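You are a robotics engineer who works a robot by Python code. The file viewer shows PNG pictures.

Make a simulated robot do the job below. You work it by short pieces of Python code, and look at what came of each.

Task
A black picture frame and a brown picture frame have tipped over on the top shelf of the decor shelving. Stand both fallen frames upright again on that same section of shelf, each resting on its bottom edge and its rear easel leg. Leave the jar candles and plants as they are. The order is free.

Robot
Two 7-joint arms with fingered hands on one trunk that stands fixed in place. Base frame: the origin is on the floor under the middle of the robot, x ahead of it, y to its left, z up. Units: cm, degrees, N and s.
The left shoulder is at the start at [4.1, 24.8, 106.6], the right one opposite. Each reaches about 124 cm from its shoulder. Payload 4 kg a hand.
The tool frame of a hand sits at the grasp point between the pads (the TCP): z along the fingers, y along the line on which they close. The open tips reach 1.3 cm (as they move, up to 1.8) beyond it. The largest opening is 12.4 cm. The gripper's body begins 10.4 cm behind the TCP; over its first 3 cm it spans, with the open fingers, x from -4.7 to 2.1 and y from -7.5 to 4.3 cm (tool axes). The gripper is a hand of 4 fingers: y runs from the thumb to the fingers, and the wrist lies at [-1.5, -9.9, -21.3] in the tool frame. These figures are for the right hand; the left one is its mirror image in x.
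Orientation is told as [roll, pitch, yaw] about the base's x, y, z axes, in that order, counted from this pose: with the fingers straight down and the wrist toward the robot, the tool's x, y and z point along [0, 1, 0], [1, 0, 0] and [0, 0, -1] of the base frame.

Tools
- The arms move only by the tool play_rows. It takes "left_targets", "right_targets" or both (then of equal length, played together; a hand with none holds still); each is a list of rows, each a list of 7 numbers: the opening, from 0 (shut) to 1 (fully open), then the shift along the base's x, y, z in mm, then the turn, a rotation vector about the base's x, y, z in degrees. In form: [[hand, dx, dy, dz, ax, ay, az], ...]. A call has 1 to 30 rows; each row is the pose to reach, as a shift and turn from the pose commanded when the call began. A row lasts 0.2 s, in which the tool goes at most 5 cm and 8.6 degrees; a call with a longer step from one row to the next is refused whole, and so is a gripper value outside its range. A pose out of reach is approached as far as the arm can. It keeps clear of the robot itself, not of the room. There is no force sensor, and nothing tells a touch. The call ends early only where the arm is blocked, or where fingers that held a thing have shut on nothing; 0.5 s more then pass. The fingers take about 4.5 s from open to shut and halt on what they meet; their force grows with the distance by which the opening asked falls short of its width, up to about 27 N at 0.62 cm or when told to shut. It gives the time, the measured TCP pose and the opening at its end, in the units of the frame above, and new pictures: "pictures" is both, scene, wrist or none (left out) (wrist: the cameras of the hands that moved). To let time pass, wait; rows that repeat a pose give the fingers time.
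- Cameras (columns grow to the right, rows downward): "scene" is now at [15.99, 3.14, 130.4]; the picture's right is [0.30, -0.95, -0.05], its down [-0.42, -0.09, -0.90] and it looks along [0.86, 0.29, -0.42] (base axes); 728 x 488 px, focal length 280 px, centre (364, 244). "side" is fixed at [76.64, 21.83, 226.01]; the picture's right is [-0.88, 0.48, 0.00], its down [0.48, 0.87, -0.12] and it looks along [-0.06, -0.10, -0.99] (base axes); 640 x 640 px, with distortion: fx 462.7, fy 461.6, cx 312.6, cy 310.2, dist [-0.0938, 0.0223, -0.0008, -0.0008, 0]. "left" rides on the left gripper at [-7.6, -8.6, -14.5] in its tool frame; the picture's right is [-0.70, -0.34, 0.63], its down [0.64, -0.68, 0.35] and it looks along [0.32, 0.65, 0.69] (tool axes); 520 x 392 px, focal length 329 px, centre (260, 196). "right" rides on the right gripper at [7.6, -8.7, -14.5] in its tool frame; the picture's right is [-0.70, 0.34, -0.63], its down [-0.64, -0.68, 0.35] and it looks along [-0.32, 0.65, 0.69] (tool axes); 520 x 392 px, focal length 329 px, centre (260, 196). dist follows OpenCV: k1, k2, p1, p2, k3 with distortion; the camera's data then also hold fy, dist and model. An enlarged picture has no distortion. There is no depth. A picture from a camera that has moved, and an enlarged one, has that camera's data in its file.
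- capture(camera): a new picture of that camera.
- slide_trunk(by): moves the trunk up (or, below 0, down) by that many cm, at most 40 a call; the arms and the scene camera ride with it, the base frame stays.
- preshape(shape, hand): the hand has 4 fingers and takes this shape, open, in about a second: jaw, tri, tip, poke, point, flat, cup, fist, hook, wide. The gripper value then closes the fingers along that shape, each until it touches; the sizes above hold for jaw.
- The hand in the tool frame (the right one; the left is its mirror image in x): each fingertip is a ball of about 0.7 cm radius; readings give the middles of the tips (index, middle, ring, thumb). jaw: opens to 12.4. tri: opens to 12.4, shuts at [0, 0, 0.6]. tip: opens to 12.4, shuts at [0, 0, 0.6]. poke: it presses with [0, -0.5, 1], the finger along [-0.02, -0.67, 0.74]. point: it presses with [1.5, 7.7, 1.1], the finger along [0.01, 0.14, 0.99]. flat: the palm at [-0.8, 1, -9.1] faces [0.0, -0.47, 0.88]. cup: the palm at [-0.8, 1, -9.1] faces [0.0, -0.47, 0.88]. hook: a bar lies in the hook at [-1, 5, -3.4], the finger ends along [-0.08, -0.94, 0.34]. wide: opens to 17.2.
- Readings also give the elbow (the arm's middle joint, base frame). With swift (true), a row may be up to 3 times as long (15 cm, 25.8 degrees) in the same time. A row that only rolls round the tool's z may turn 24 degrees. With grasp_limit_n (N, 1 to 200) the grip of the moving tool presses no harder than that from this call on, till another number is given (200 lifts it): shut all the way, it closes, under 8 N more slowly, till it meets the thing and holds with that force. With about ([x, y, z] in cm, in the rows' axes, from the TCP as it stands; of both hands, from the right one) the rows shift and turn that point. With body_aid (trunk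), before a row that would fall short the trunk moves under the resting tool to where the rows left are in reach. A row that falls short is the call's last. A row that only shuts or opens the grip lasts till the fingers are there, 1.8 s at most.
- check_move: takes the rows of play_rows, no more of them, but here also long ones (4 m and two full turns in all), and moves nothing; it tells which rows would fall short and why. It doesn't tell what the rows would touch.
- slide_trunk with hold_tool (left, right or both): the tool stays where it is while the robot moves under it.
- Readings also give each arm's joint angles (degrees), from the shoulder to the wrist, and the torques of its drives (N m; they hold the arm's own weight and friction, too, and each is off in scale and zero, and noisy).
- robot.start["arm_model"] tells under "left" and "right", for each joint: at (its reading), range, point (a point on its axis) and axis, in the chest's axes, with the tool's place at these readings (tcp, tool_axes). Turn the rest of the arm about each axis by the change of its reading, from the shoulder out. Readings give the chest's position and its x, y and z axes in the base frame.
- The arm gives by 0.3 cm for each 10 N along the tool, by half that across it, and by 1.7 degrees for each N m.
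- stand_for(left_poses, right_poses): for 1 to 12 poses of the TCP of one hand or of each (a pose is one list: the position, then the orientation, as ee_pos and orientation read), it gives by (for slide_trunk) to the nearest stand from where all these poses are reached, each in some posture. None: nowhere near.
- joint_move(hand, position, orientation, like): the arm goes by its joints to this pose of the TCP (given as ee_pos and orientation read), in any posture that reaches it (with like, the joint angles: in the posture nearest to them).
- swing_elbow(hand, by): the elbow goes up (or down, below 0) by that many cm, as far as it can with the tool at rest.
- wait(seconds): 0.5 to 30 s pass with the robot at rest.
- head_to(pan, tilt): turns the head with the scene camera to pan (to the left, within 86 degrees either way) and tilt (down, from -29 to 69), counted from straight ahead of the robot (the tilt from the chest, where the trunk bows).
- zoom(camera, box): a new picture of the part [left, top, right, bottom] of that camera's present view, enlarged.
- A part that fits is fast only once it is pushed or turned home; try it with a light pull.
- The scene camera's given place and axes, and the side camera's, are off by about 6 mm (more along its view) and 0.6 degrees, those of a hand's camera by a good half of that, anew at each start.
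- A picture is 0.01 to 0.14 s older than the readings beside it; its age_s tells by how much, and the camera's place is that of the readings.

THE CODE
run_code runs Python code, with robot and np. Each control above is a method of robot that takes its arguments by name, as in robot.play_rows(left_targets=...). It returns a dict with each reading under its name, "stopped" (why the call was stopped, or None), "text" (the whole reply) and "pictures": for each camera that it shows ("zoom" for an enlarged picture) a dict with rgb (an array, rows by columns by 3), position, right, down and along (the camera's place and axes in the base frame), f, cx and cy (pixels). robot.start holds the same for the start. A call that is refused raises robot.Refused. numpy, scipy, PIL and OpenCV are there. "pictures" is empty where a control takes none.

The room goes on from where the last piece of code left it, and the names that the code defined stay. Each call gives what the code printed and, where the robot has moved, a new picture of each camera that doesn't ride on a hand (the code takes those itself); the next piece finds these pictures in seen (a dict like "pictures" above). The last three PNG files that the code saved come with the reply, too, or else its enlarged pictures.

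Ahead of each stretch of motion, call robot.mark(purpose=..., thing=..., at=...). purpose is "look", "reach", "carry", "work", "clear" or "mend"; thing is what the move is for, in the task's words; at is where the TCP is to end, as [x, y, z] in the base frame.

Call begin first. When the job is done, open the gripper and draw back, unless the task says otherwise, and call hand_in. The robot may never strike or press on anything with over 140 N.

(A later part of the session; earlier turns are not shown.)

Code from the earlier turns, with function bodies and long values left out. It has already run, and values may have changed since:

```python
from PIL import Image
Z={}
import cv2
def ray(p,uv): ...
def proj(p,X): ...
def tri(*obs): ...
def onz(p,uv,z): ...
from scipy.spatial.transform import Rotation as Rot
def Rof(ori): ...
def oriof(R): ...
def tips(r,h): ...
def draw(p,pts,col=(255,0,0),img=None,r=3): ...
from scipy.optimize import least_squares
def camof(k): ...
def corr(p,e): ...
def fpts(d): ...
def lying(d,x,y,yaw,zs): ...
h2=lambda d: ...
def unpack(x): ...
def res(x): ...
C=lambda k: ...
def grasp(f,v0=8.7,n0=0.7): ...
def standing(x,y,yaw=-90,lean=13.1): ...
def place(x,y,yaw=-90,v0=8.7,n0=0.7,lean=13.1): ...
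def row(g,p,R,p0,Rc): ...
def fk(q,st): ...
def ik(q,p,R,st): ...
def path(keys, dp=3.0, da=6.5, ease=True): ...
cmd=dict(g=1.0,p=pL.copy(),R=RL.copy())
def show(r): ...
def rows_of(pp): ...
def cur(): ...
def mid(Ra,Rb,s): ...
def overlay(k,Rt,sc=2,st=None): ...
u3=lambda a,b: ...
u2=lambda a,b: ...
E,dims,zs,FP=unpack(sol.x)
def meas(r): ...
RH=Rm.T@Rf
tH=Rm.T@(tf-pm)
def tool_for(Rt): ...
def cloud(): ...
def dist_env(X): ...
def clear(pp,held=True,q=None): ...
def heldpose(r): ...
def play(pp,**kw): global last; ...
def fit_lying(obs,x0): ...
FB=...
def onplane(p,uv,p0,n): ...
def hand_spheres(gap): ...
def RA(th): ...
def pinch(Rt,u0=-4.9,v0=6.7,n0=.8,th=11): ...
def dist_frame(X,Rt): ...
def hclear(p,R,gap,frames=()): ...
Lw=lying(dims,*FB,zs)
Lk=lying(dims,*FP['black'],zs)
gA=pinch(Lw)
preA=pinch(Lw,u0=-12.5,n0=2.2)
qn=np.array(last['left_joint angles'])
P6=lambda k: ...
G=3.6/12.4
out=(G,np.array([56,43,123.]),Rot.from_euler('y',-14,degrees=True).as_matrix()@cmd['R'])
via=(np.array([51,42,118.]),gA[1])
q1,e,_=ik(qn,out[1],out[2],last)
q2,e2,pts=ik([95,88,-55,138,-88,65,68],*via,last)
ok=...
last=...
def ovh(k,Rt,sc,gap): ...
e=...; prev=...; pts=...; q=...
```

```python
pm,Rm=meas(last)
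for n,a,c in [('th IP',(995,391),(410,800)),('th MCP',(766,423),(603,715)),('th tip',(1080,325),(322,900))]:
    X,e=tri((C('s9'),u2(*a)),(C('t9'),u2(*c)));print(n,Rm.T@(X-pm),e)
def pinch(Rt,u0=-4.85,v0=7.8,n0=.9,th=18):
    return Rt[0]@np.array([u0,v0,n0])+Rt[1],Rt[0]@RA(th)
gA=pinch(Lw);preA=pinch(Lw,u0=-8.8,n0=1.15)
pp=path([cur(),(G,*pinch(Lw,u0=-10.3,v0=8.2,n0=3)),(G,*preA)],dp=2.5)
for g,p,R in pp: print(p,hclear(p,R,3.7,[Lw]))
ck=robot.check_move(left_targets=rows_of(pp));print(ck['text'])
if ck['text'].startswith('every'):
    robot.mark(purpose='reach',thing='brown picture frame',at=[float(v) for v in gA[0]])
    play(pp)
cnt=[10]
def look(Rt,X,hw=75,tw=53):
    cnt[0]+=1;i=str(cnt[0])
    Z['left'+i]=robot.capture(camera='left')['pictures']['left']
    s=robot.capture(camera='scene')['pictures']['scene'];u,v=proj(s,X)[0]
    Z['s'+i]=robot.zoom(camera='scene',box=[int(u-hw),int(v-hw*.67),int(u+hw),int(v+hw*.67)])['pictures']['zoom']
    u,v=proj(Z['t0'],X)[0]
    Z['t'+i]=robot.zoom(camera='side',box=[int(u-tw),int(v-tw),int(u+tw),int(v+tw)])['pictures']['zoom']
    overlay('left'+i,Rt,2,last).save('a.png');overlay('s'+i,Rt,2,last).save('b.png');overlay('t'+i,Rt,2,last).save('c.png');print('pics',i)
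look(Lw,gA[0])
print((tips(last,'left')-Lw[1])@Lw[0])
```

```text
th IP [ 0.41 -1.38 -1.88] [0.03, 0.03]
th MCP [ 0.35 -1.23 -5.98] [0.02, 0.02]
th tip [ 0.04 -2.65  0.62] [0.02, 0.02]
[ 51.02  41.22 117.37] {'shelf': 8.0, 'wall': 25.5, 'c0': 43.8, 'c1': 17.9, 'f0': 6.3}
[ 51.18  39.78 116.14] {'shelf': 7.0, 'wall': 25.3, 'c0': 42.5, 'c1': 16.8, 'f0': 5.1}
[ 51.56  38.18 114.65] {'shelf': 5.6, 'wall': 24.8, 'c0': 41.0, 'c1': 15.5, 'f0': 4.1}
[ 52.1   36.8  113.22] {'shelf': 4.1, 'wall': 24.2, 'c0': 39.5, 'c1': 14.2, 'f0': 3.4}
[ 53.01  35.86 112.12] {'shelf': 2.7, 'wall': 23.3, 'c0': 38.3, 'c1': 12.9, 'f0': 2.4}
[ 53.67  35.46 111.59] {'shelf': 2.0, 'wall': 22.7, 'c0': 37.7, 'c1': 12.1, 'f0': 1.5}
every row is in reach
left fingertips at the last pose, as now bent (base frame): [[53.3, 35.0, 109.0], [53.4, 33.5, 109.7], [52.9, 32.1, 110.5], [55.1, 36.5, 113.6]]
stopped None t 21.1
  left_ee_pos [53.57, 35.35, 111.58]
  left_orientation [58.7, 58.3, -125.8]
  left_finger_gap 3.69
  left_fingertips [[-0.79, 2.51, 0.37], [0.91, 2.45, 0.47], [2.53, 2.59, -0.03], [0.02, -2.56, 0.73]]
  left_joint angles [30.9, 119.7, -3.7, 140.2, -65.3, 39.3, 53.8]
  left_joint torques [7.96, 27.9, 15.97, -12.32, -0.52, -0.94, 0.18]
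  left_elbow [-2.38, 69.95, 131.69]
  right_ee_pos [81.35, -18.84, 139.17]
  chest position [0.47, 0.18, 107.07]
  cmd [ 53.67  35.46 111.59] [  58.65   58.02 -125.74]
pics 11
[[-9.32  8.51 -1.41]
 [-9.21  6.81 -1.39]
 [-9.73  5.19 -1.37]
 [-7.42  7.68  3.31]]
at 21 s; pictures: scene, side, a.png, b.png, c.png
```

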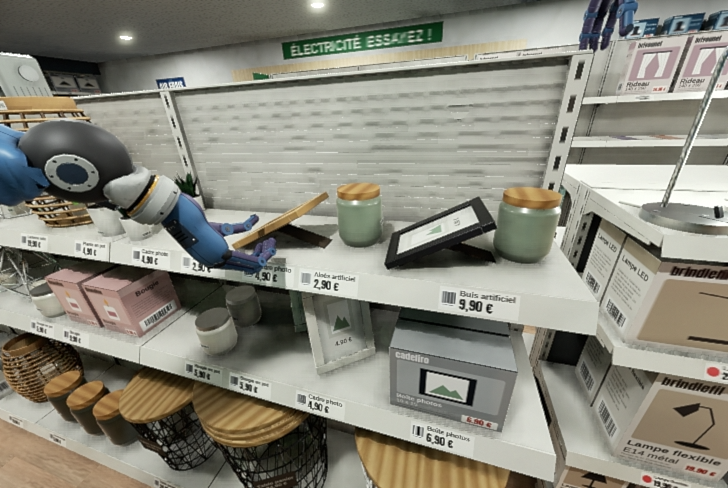

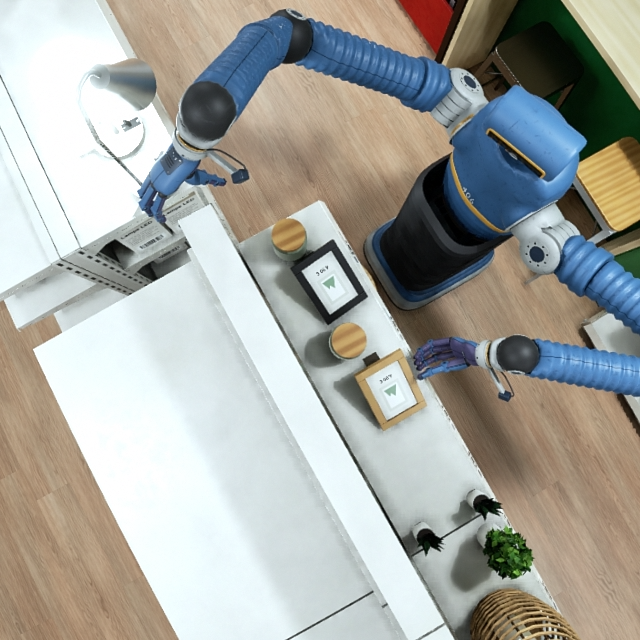

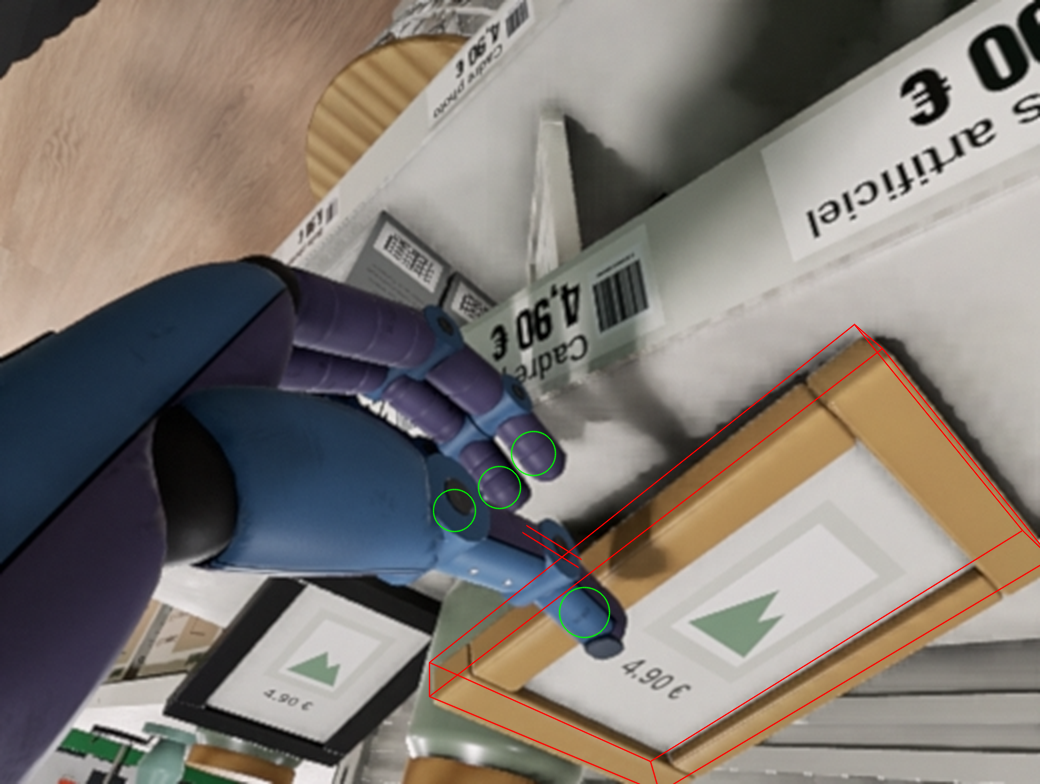

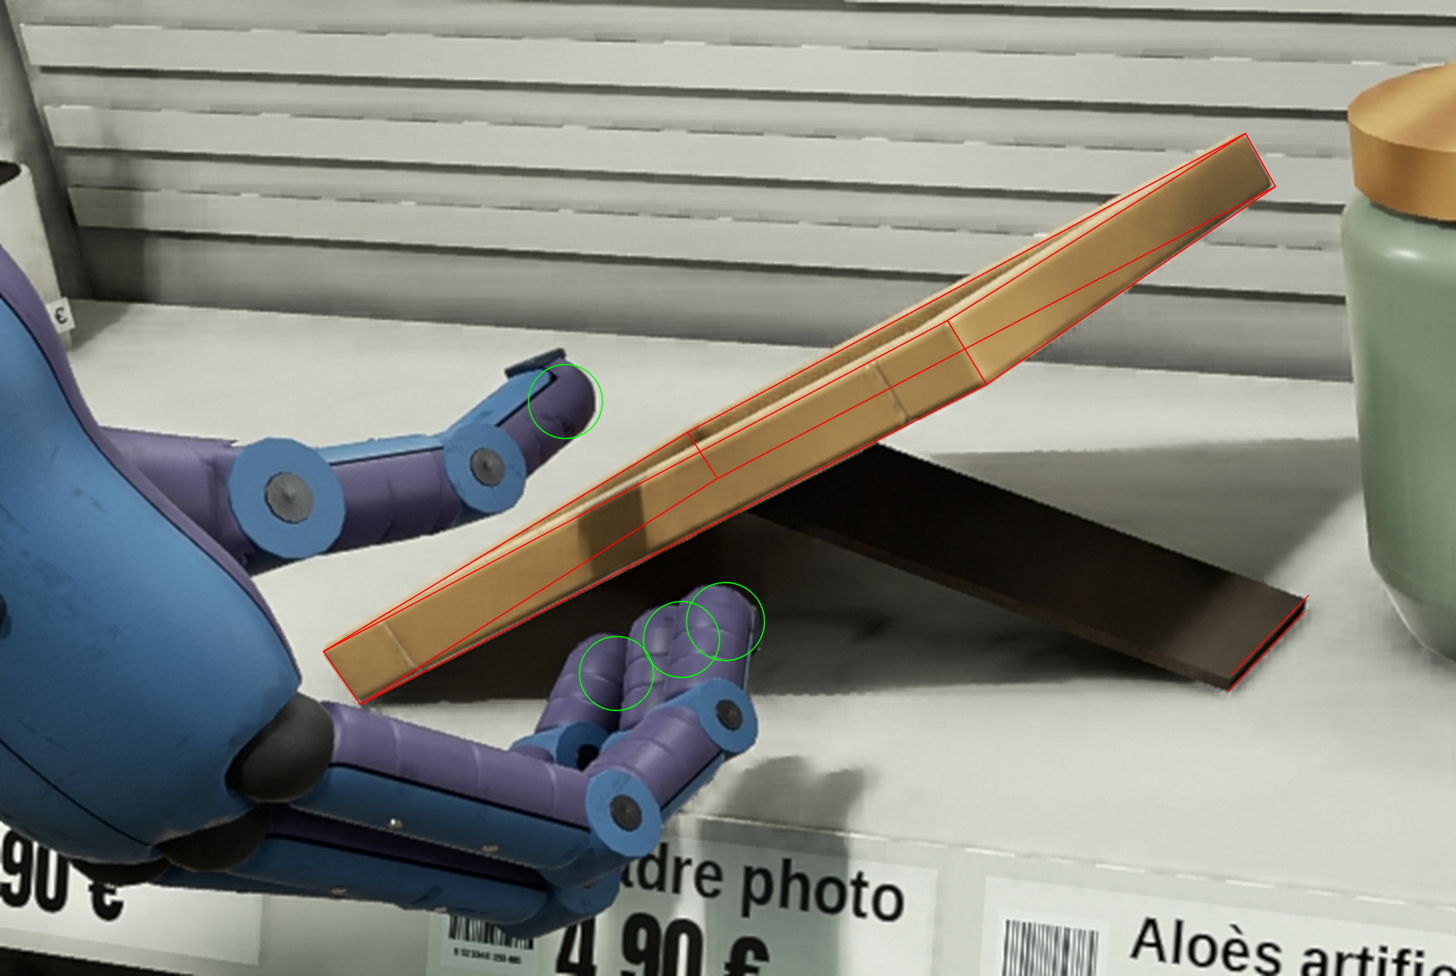

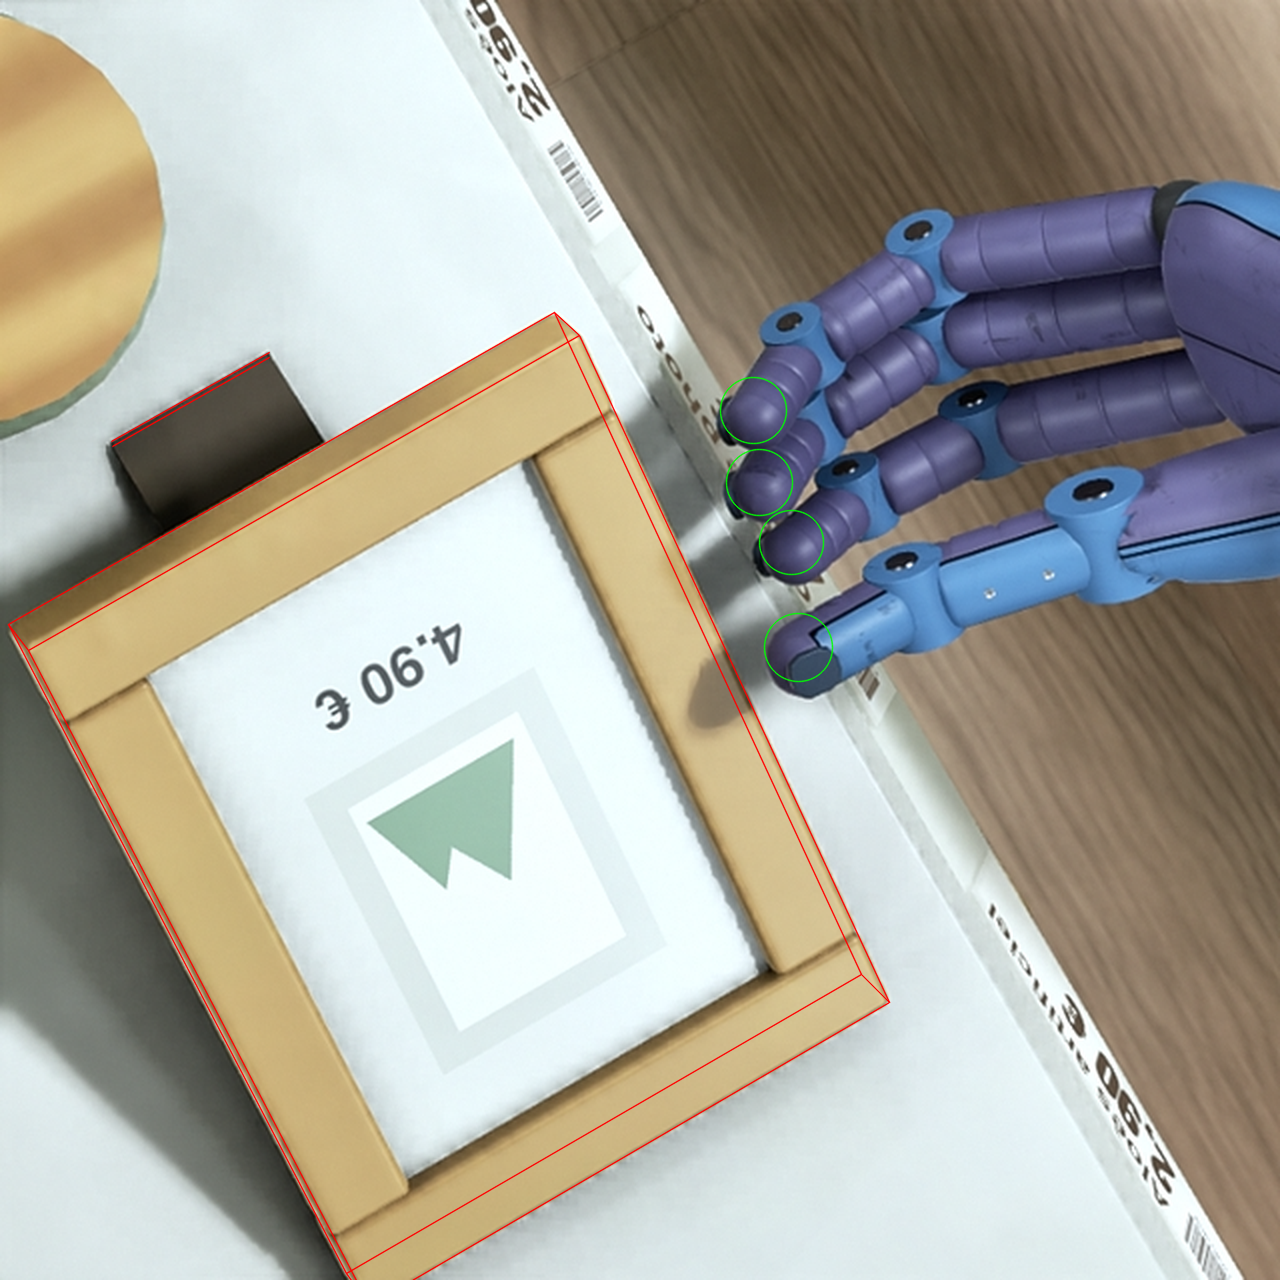

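```python
gA=pinch(Lw,u0=-4.7,n0=1.0)
pp=path([cur(),(G,*gA)],dp=1.8)+[(0,*gA)]
print(hclear(*gA,3.7,[Lw]))
play(pp)
look(Lw,gA[0])
print((tips(last,'left')-Lw[1])@Lw[0])
```

```text
{'shelf': 1.0, 'wall': 18.6, 'c0': 36.4, 'c1': 9.3, 'f0': 0.7}
stopped None t 23.7
  left_ee_pos [57.83, 35.41, 111.39]
  left_orientation [58.3, 58.2, -126.3]
  left_finger_gap 1.4
  left_fingertips [[-0.83, 1.42, 0.43], [0.92, 1.3, 0.52], [2.63, 1.61, 0.03], [0.14, -1.21, 0.63]]
  left_joint angles [21.3, 120.5, 2.6, 136.0, -66.0, 37.4, 53.3]
  left_joint torques [10.71, 28.37, 16.65, -11.32, -0.7, -1.03, 0.3]
  left_elbow [1.79, 69.67, 133.32]
  right_ee_pos [81.34, -18.86, 139.19]
  chest position [0.48, 0.18, 107.08]
  cmd [ 57.77  35.38 111.46] [  58.65   58.02 -125.74]
pics 12
[[-4.67  8.69 -0.53]
 [-4.55  6.94 -0.45]
 [-5.12  5.23 -0.6 ]
 [-3.66  7.7   1.91]]
at 24 s; pictures: scene, side, a.png, b.png, c.png
```

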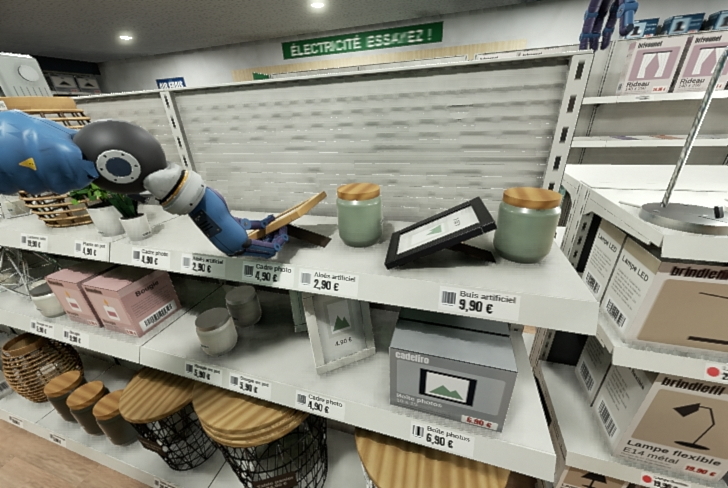

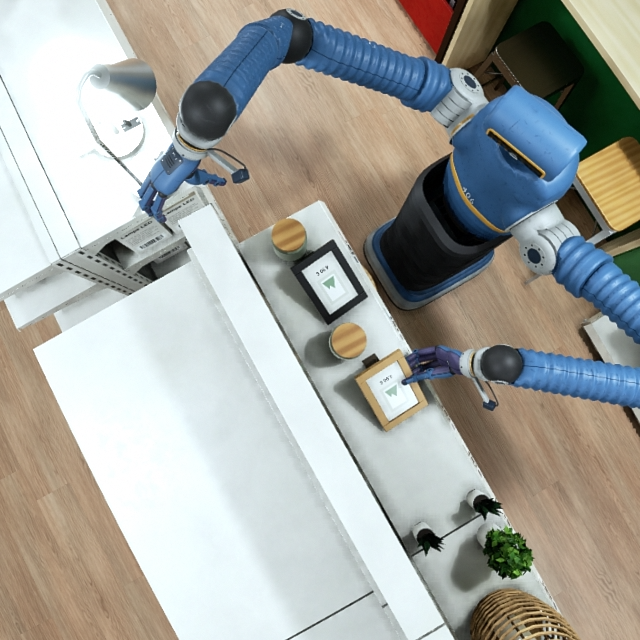

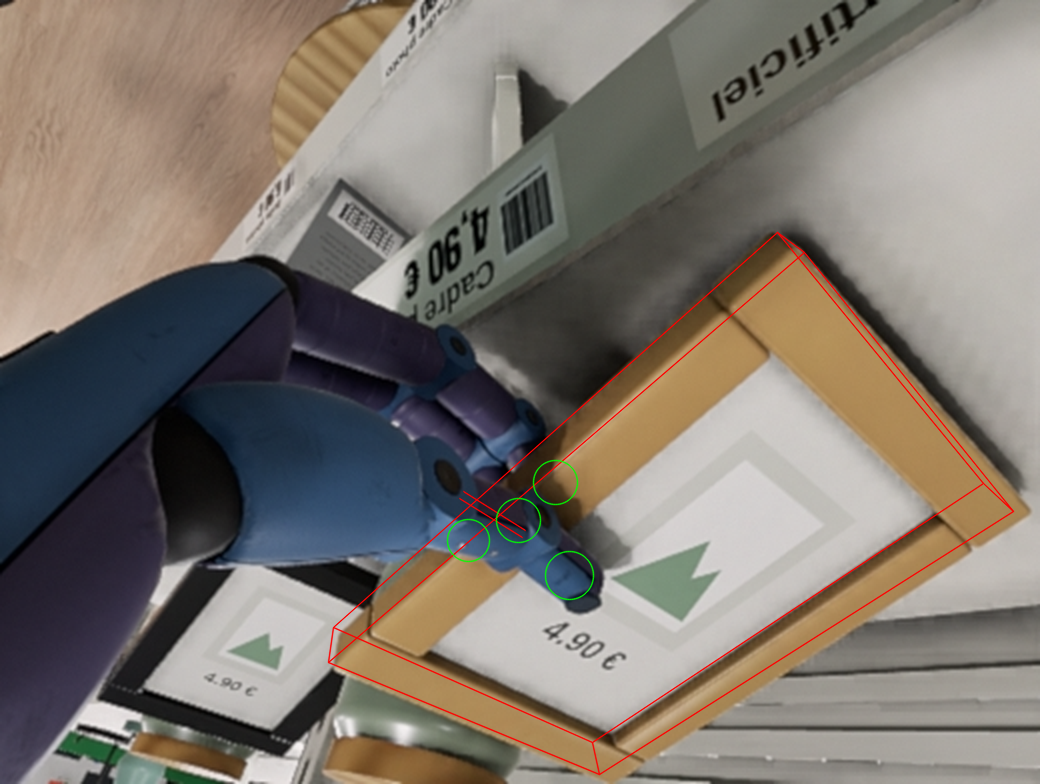

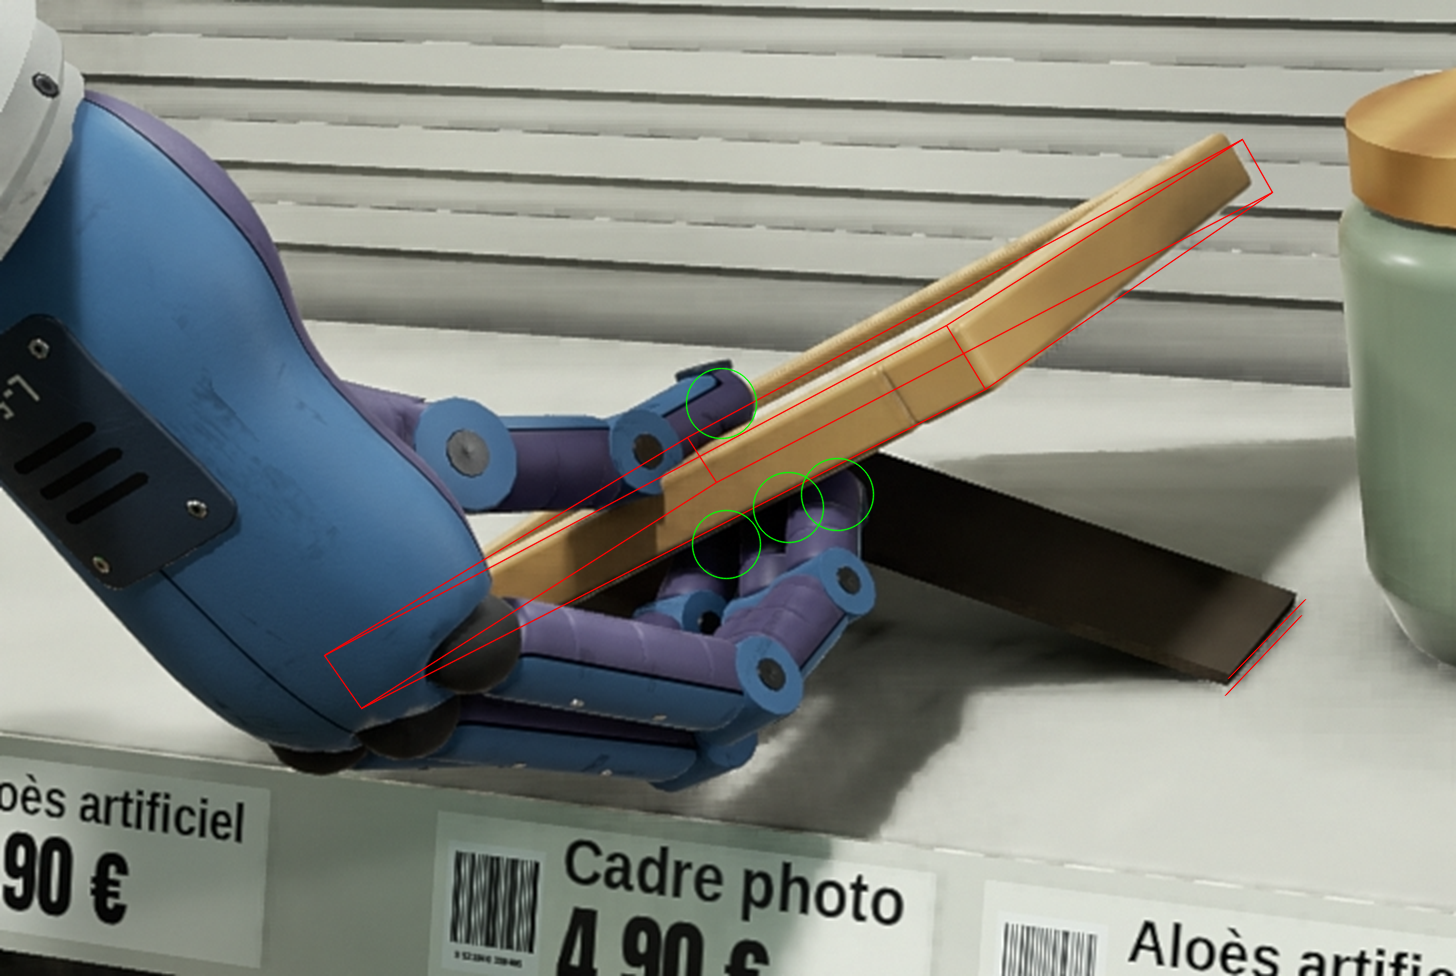

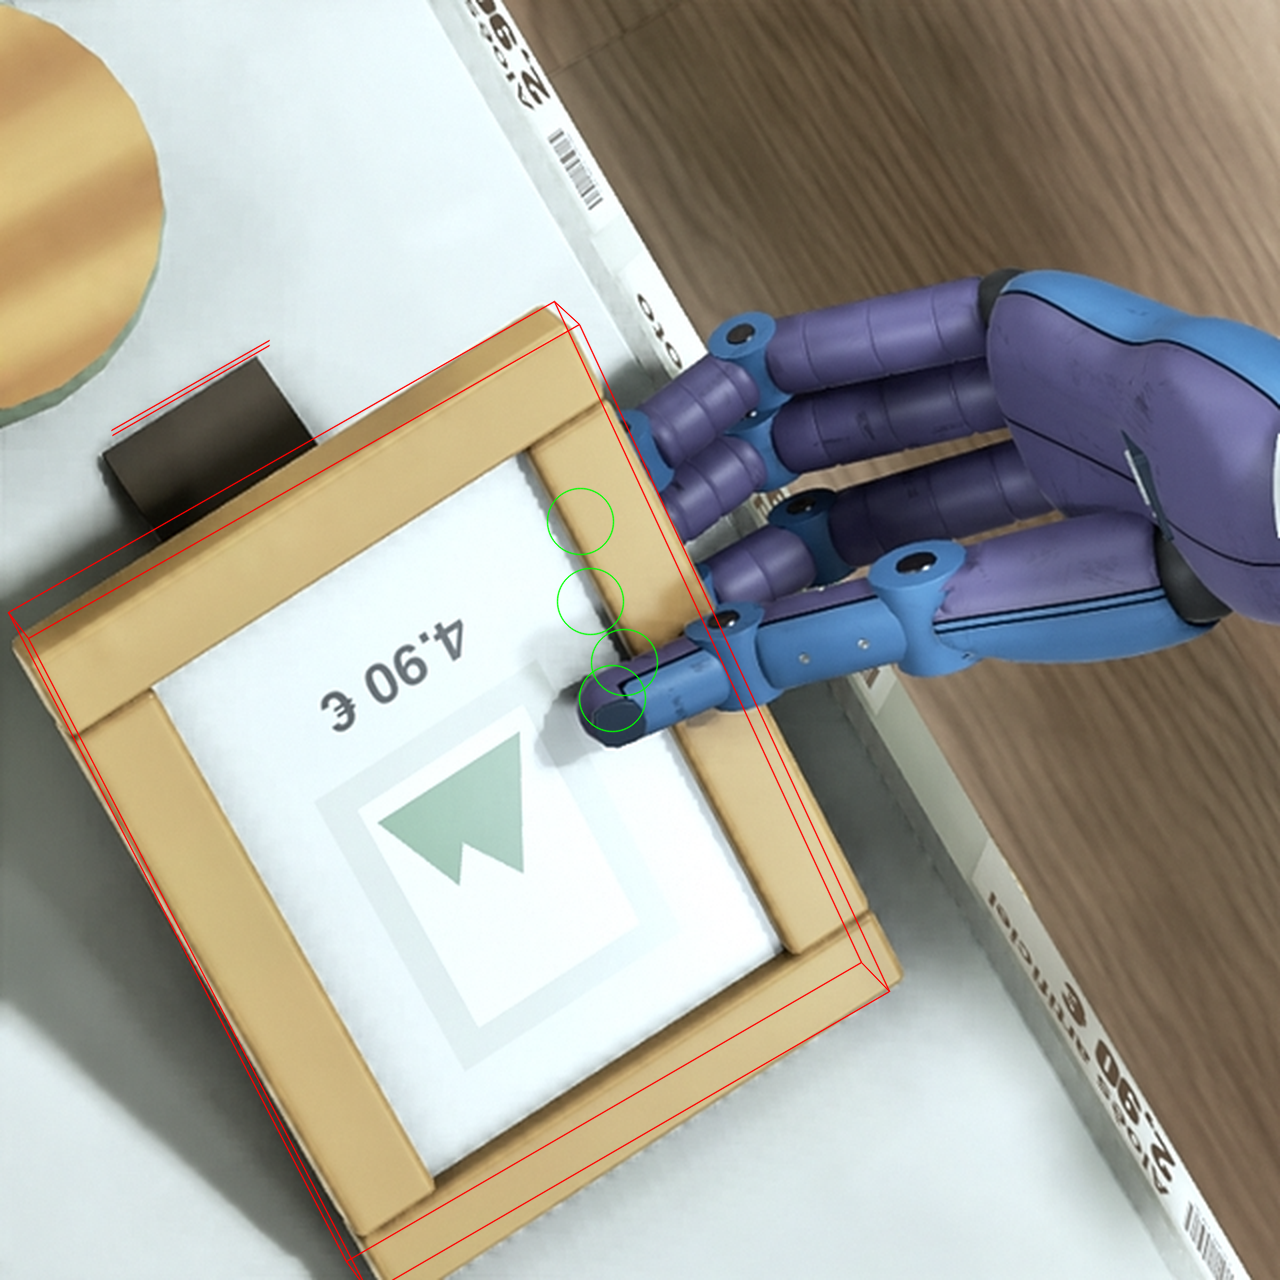

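```python
def fit6(obs,Rt):
    P=fpts(dims)
    def mk(x): return Rot.from_rotvec(x[:3]).as_matrix()@Rt[0],Rt[1]+x[3:]
    def f(x):
        R,t=mk(x);r=[]
        for k,o in obs:
            p=C(k)
            for n,uv in o.items():
                X=R@P[n]+t;r+=list((proj(p,X)[0]-u2(*uv))*((X-p['position'])@p['along'])/p['f'])
        return r
    s=least_squares(f,np.zeros(6));print('rms',np.sqrt(np.mean(s.fun**2)).round(3),'turn (frame axes)',np.degrees(Rt[0].T@s.x[:3]),'shift',s.x[3:]);return mk(s.x)
def sethold(F):
    global RH,tH
    pm,Rm=meas(last);RH=Rm.T@F[0];tH=Rm.T@(F[1]-pm)
F=fit6([('s12',dict(bnF=(957,324),bnB=(997,386),bfF=(1224,131),bfB=(1253,183),lnU=(1233,670),lfU=(1296,595))),('t12',dict(bnF=(567,323),bnB=(544,303),bfF=(28,664),bfB=(11,640),tnF=(906,977),lnU=(256,357),lfU=(102,455)))],Lw)
sethold(F)
def lowturn(Ft,n=24,h=2.0,hend=1.0,bulge=np.zeros(2),ramp=3):
    pe,Re=tool_for(Ft);Ra=cmd['R'];pa=cmd['p'];X=cloud()@RH.T+tH;out=[]
    w=np.ones(n);w[:ramp+1]=np.linspace(0,1,ramp+2)[:-1];w[-2:]=[.7,.35];S_=np.cumsum(w)/w.sum()
    hh=np.interp(np.arange(n),[0,2,n-5,n-1],[.4*h,h,h,hend])
    for s,c in zip(S_,hh):
        R=mid(Ra,Re,min(s,1));p=pa+(pe-pa)*s;p[:2]+=bulge*np.sin(np.pi*s)
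        p[2]=zs+c-(X@R.T)[:,2].min();out.append((0,p,R))
    return out
Fw=standing(62,37.5,-85,13)
pp=lowturn(Fw)
def clear(pp,frames=(),gap=1.4,held=True):
    for g,p,R in pp:
        print(p.round(1),{k:round(float(v.min()),1) for k,v in dist_env((cloud()@RH.T+tH)@R.T+p).items()} if held else '',hclear(p,R,gap,frames),'com',(R@(RH@[0,8.8,.4]+tH)+p).round(1),'wd',np.linalg.norm(p+R@[1.5,-9.9,-21.3]-[4,24.85,106.7]).round(1))
clear(pp);print(robot.check_move(left_targets=rows_of(pp))['text'])
```

```text
rms 0.04 turn (frame axes) [ 0.43 -1.75  2.14] shift [0.25 0.2  0.01]
[ 57.8  35.4 112.2] {'shelf': 0.8, 'wall': 9.3, 'c0': 31.0, 'c1': 1.4} {'shelf': 2.1, 'wall': 18.9, 'c0': 36.7, 'c1': 9.5} com [ 62.3  36.2 111.3] wd 45.0
[ 57.8  35.5 112.9] {'shelf': 1.4, 'wall': 9.3, 'c0': 31.1, 'c1': 1.5} {'shelf': 2.7, 'wall': 18.9, 'c0': 36.8, 'c1': 9.5} com [ 62.4  36.3 112.1] wd 45.2
[ 57.9  35.6 113.7] {'shelf': 2.0, 'wall': 9.3, 'c0': 31.2, 'c1': 1.7} {'shelf': 3.3, 'wall': 18.8, 'c0': 37.1, 'c1': 9.6} com [ 62.5  36.3 113.1] wd 45.3
[ 58.1  35.9 114. ] {'shelf': 2.0, 'wall': 8.6, 'c0': 31.5, 'c1': 1.9} {'shelf': 3.3, 'wall': 18.7, 'c0': 37.4, 'c1': 9.8} com [ 62.8  36.4 113.7] wd 45.1
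[ 58.3  36.2 114.5] {'shelf': 2.0, 'wall': 7.8, 'c0': 31.8, 'c1': 2.2} {'shelf': 3.3, 'wall': 18.5, 'c0': 38.0, 'c1': 10.1} com [ 63.   36.5 114.4] wd 44.8
[ 58.6  36.5 114.9] {'shelf': 2.0, 'wall': 7.0, 'c0': 31.7, 'c1': 2.3} {'shelf': 3.3, 'wall': 18.3, 'c0': 38.5, 'c1': 10.4} com [ 63.3  36.6 115.2] wd 44.5
[ 58.8  36.9 115.3] {'shelf': 2.0, 'wall': 6.4, 'c0': 31.3, 'c1': 2.0} {'shelf': 3.4, 'wall': 18.2, 'c0': 38.9, 'c1': 10.7} com [ 63.5  36.7 115.8] wd 44.4
[ 59.   37.2 115.6] {'shelf': 2.0, 'wall': 6.0, 'c0': 31.0, 'c1': 1.8} {'shelf': 3.5, 'wall': 17.9, 'c0': 39.3, 'c1': 11.0} com [ 63.6  36.7 116.4] wd 44.3
[ 59.3  37.5 115.9] {'shelf': 2.0, 'wall': 5.6, 'c0': 30.8, 'c1': 1.6} {'shelf': 3.7, 'wall': 17.6, 'c0': 39.8, 'c1': 11.3} com [ 63.8  36.7 117. ] wd 44.2
[ 59.5  37.8 116.2] {'shelf': 2.0, 'wall': 5.4, 'c0': 30.6, 'c1': 1.4} {'shelf': 3.8, 'wall': 17.3, 'c0': 40.2, 'c1': 11.7} com [ 63.9  36.7 117.5] wd 44.3
[ 59.7  38.2 116.5] {'shelf': 2.0, 'wall': 5.3, 'c0': 30.5, 'c1': 1.2} {'shelf': 3.8, 'wall': 16.9, 'c0': 40.7, 'c1': 12.0} com [ 63.9  36.8 117.9] wd 44.4
[ 59.9  38.5 116.7] {'shelf': 2.0, 'wall': 5.3, 'c0': 30.5, 'c1': 1.0} {'shelf': 3.8, 'wall': 16.6, 'c0': 41.2, 'c1': 12.4} com [ 64.   36.8 118.2] wd 44.6
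[ 60.2  38.8 116.8] {'shelf': 2.0, 'wall': 5.4, 'c0': 30.5, 'c1': 1.1} {'shelf': 3.8, 'wall': 16.3, 'c0': 41.6, 'c1': 12.8} com [ 64.   36.8 118.5] wd 45.0
[ 60.4  39.2 116.9] {'shelf': 2.0, 'wall': 5.7, 'c0': 30.6, 'c1': 1.3} {'shelf': 3.9, 'wall': 15.9, 'c0': 42.1, 'c1': 13.2} com [ 64.   36.8 118.7] wd 45.4
[ 60.6  39.5 117. ] {'shelf': 2.0, 'wall': 6.0, 'c0': 30.8, 'c1': 1.7} {'shelf': 3.9, 'wall': 15.6, 'c0': 42.6, 'c1': 13.6} com [ 64.   36.8 118.8] wd 46.0
[ 60.8  39.8 117. ] {'shelf': 2.0, 'wall': 6.5, 'c0': 31.1, 'c1': 2.1} {'shelf': 4.0, 'wall': 15.3, 'c0': 42.9, 'c1': 13.8} com [ 64.   36.8 118.8] wd 46.6
[ 61.1  40.1 116.9] {'shelf': 2.0, 'wall': 7.0, 'c0': 31.6, 'c1': 2.6} {'shelf': 4.1, 'wall': 15.1, 'c0': 43.2, 'c1': 14.0} com [ 63.9  36.9 118.7] wd 47.4
[ 61.3  40.5 116.9] {'shelf': 2.0, 'wall': 7.7, 'c0': 32.1, 'c1': 3.1} {'shelf': 4.3, 'wall': 14.6, 'c0': 43.5, 'c1': 14.3} com [ 63.9  36.9 118.6] wd 48.2
[ 61.5  40.8 116.8] {'shelf': 2.0, 'wall': 8.4, 'c0': 32.6, 'c1': 3.7} {'shelf': 4.4, 'wall': 14.2, 'c0': 43.8, 'c1': 14.5} com [ 63.8  37.  118.4] wd 49.1
[ 61.8  41.1 116.6] {'shelf': 2.0, 'wall': 9.2, 'c0': 33.3, 'c1': 4.3} {'shelf': 4.6, 'wall': 13.8, 'c0': 44.1, 'c1': 14.8} com [ 63.8  37.1 118. ] wd 50.1
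[ 62.   41.5 116.2] {'shelf': 1.8, 'wall': 8.8, 'c0': 34.1, 'c1': 5.0} {'shelf': 4.6, 'wall': 13.2, 'c0': 44.4, 'c1': 15.1} com [ 63.7  37.3 117.4] wd 51.1
[ 62.2  41.8 115.7] {'shelf': 1.5, 'wall': 8.4, 'c0': 34.9, 'c1': 5.7} {'shelf': 4.5, 'wall': 12.6, 'c0': 44.7, 'c1': 15.4} com [ 63.6  37.4 116.7] wd 52.2
[ 62.4  42.  115.2] {'shelf': 1.2, 'wall': 8.1, 'c0': 35.5, 'c1': 6.1} {'shelf': 4.4, 'wall': 12.1, 'c0': 44.9, 'c1': 15.6} com [ 63.6  37.6 116.1] wd 52.9
[ 62.5  42.1 114.9] {'shelf': 1.0, 'wall': 8.0, 'c0': 35.8, 'c1': 6.2} {'shelf': 4.3, 'wall': 11.9, 'c0': 45.0, 'c1': 15.7} com [ 63.6  37.6 115.7] wd 53.3
every row is in reach
left fingertips at the last pose, as now bent (base frame): [[64.0, 42.3, 115.3], [63.7, 42.3, 113.6], [63.3, 42.9, 112.0], [61.6, 41.0, 114.9]]
at 24 s; pictures: scene, side
```

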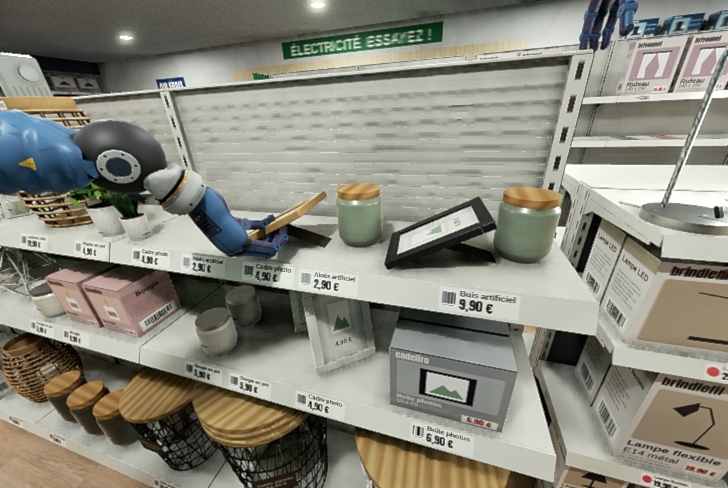

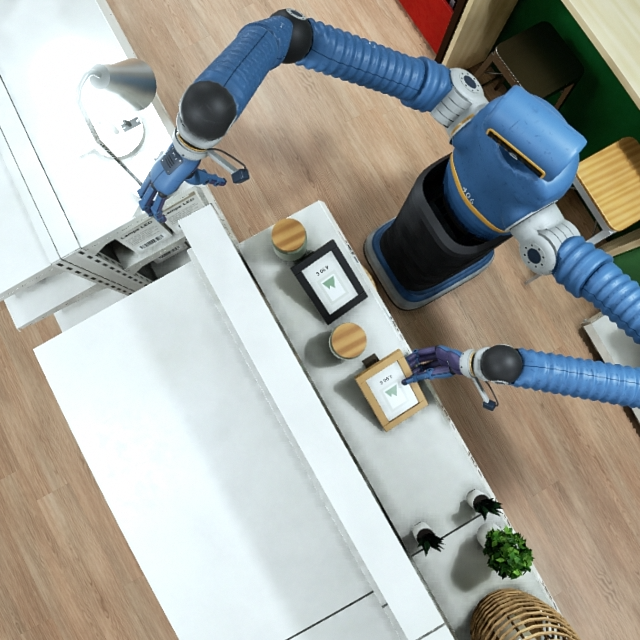

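```python
Fw=standing(62,39.5,-85,13)
pp=lowturn(Fw,bulge=np.array([0,1.5]))
robot.mark(purpose='carry',thing='brown picture frame',at=[float(v) for v in tool_for(Fw)[0]])
play(pp[:5])
look(heldpose(last),cmd['p']+[3,0,0])
Image.blend(Image.fromarray(Z['left12']['rgb']),Image.fromarray(Z['left13']['rgb']),.5).resize((1040,784),Image.LANCZOS).save('a.png')
```

```text
stopped None t 25.2
  left_ee_pos [58.12, 37.06, 114.22]
  left_orientation [59.3, 71.5, -132.5]
  left_finger_gap 1.12
  left_fingertips [[-1.01, 1.43, 0.45], [0.79, 1.29, 0.5], [2.59, 1.43, 0.08], [-0.19, -1.22, 0.73]]
  left_joint angles [26.1, 118.7, 0.1, 135.8, -72.0, 39.3, 42.8]
  left_joint torques [10.93, 29.87, 18.78, -12.81, -1.23, -1.35, 0.28]
  left_elbow [-0.12, 70.5, 131.49]
  right_ee_pos [81.36, -18.8, 139.19]
  chest position [0.49, 0.23, 107.07]
  cmd [ 58.34  37.01 114.48] [  59.66   71.57 -132.19]
pics 13
at 25 s; pictures: scene, side, b.png, c.png, a.png
```

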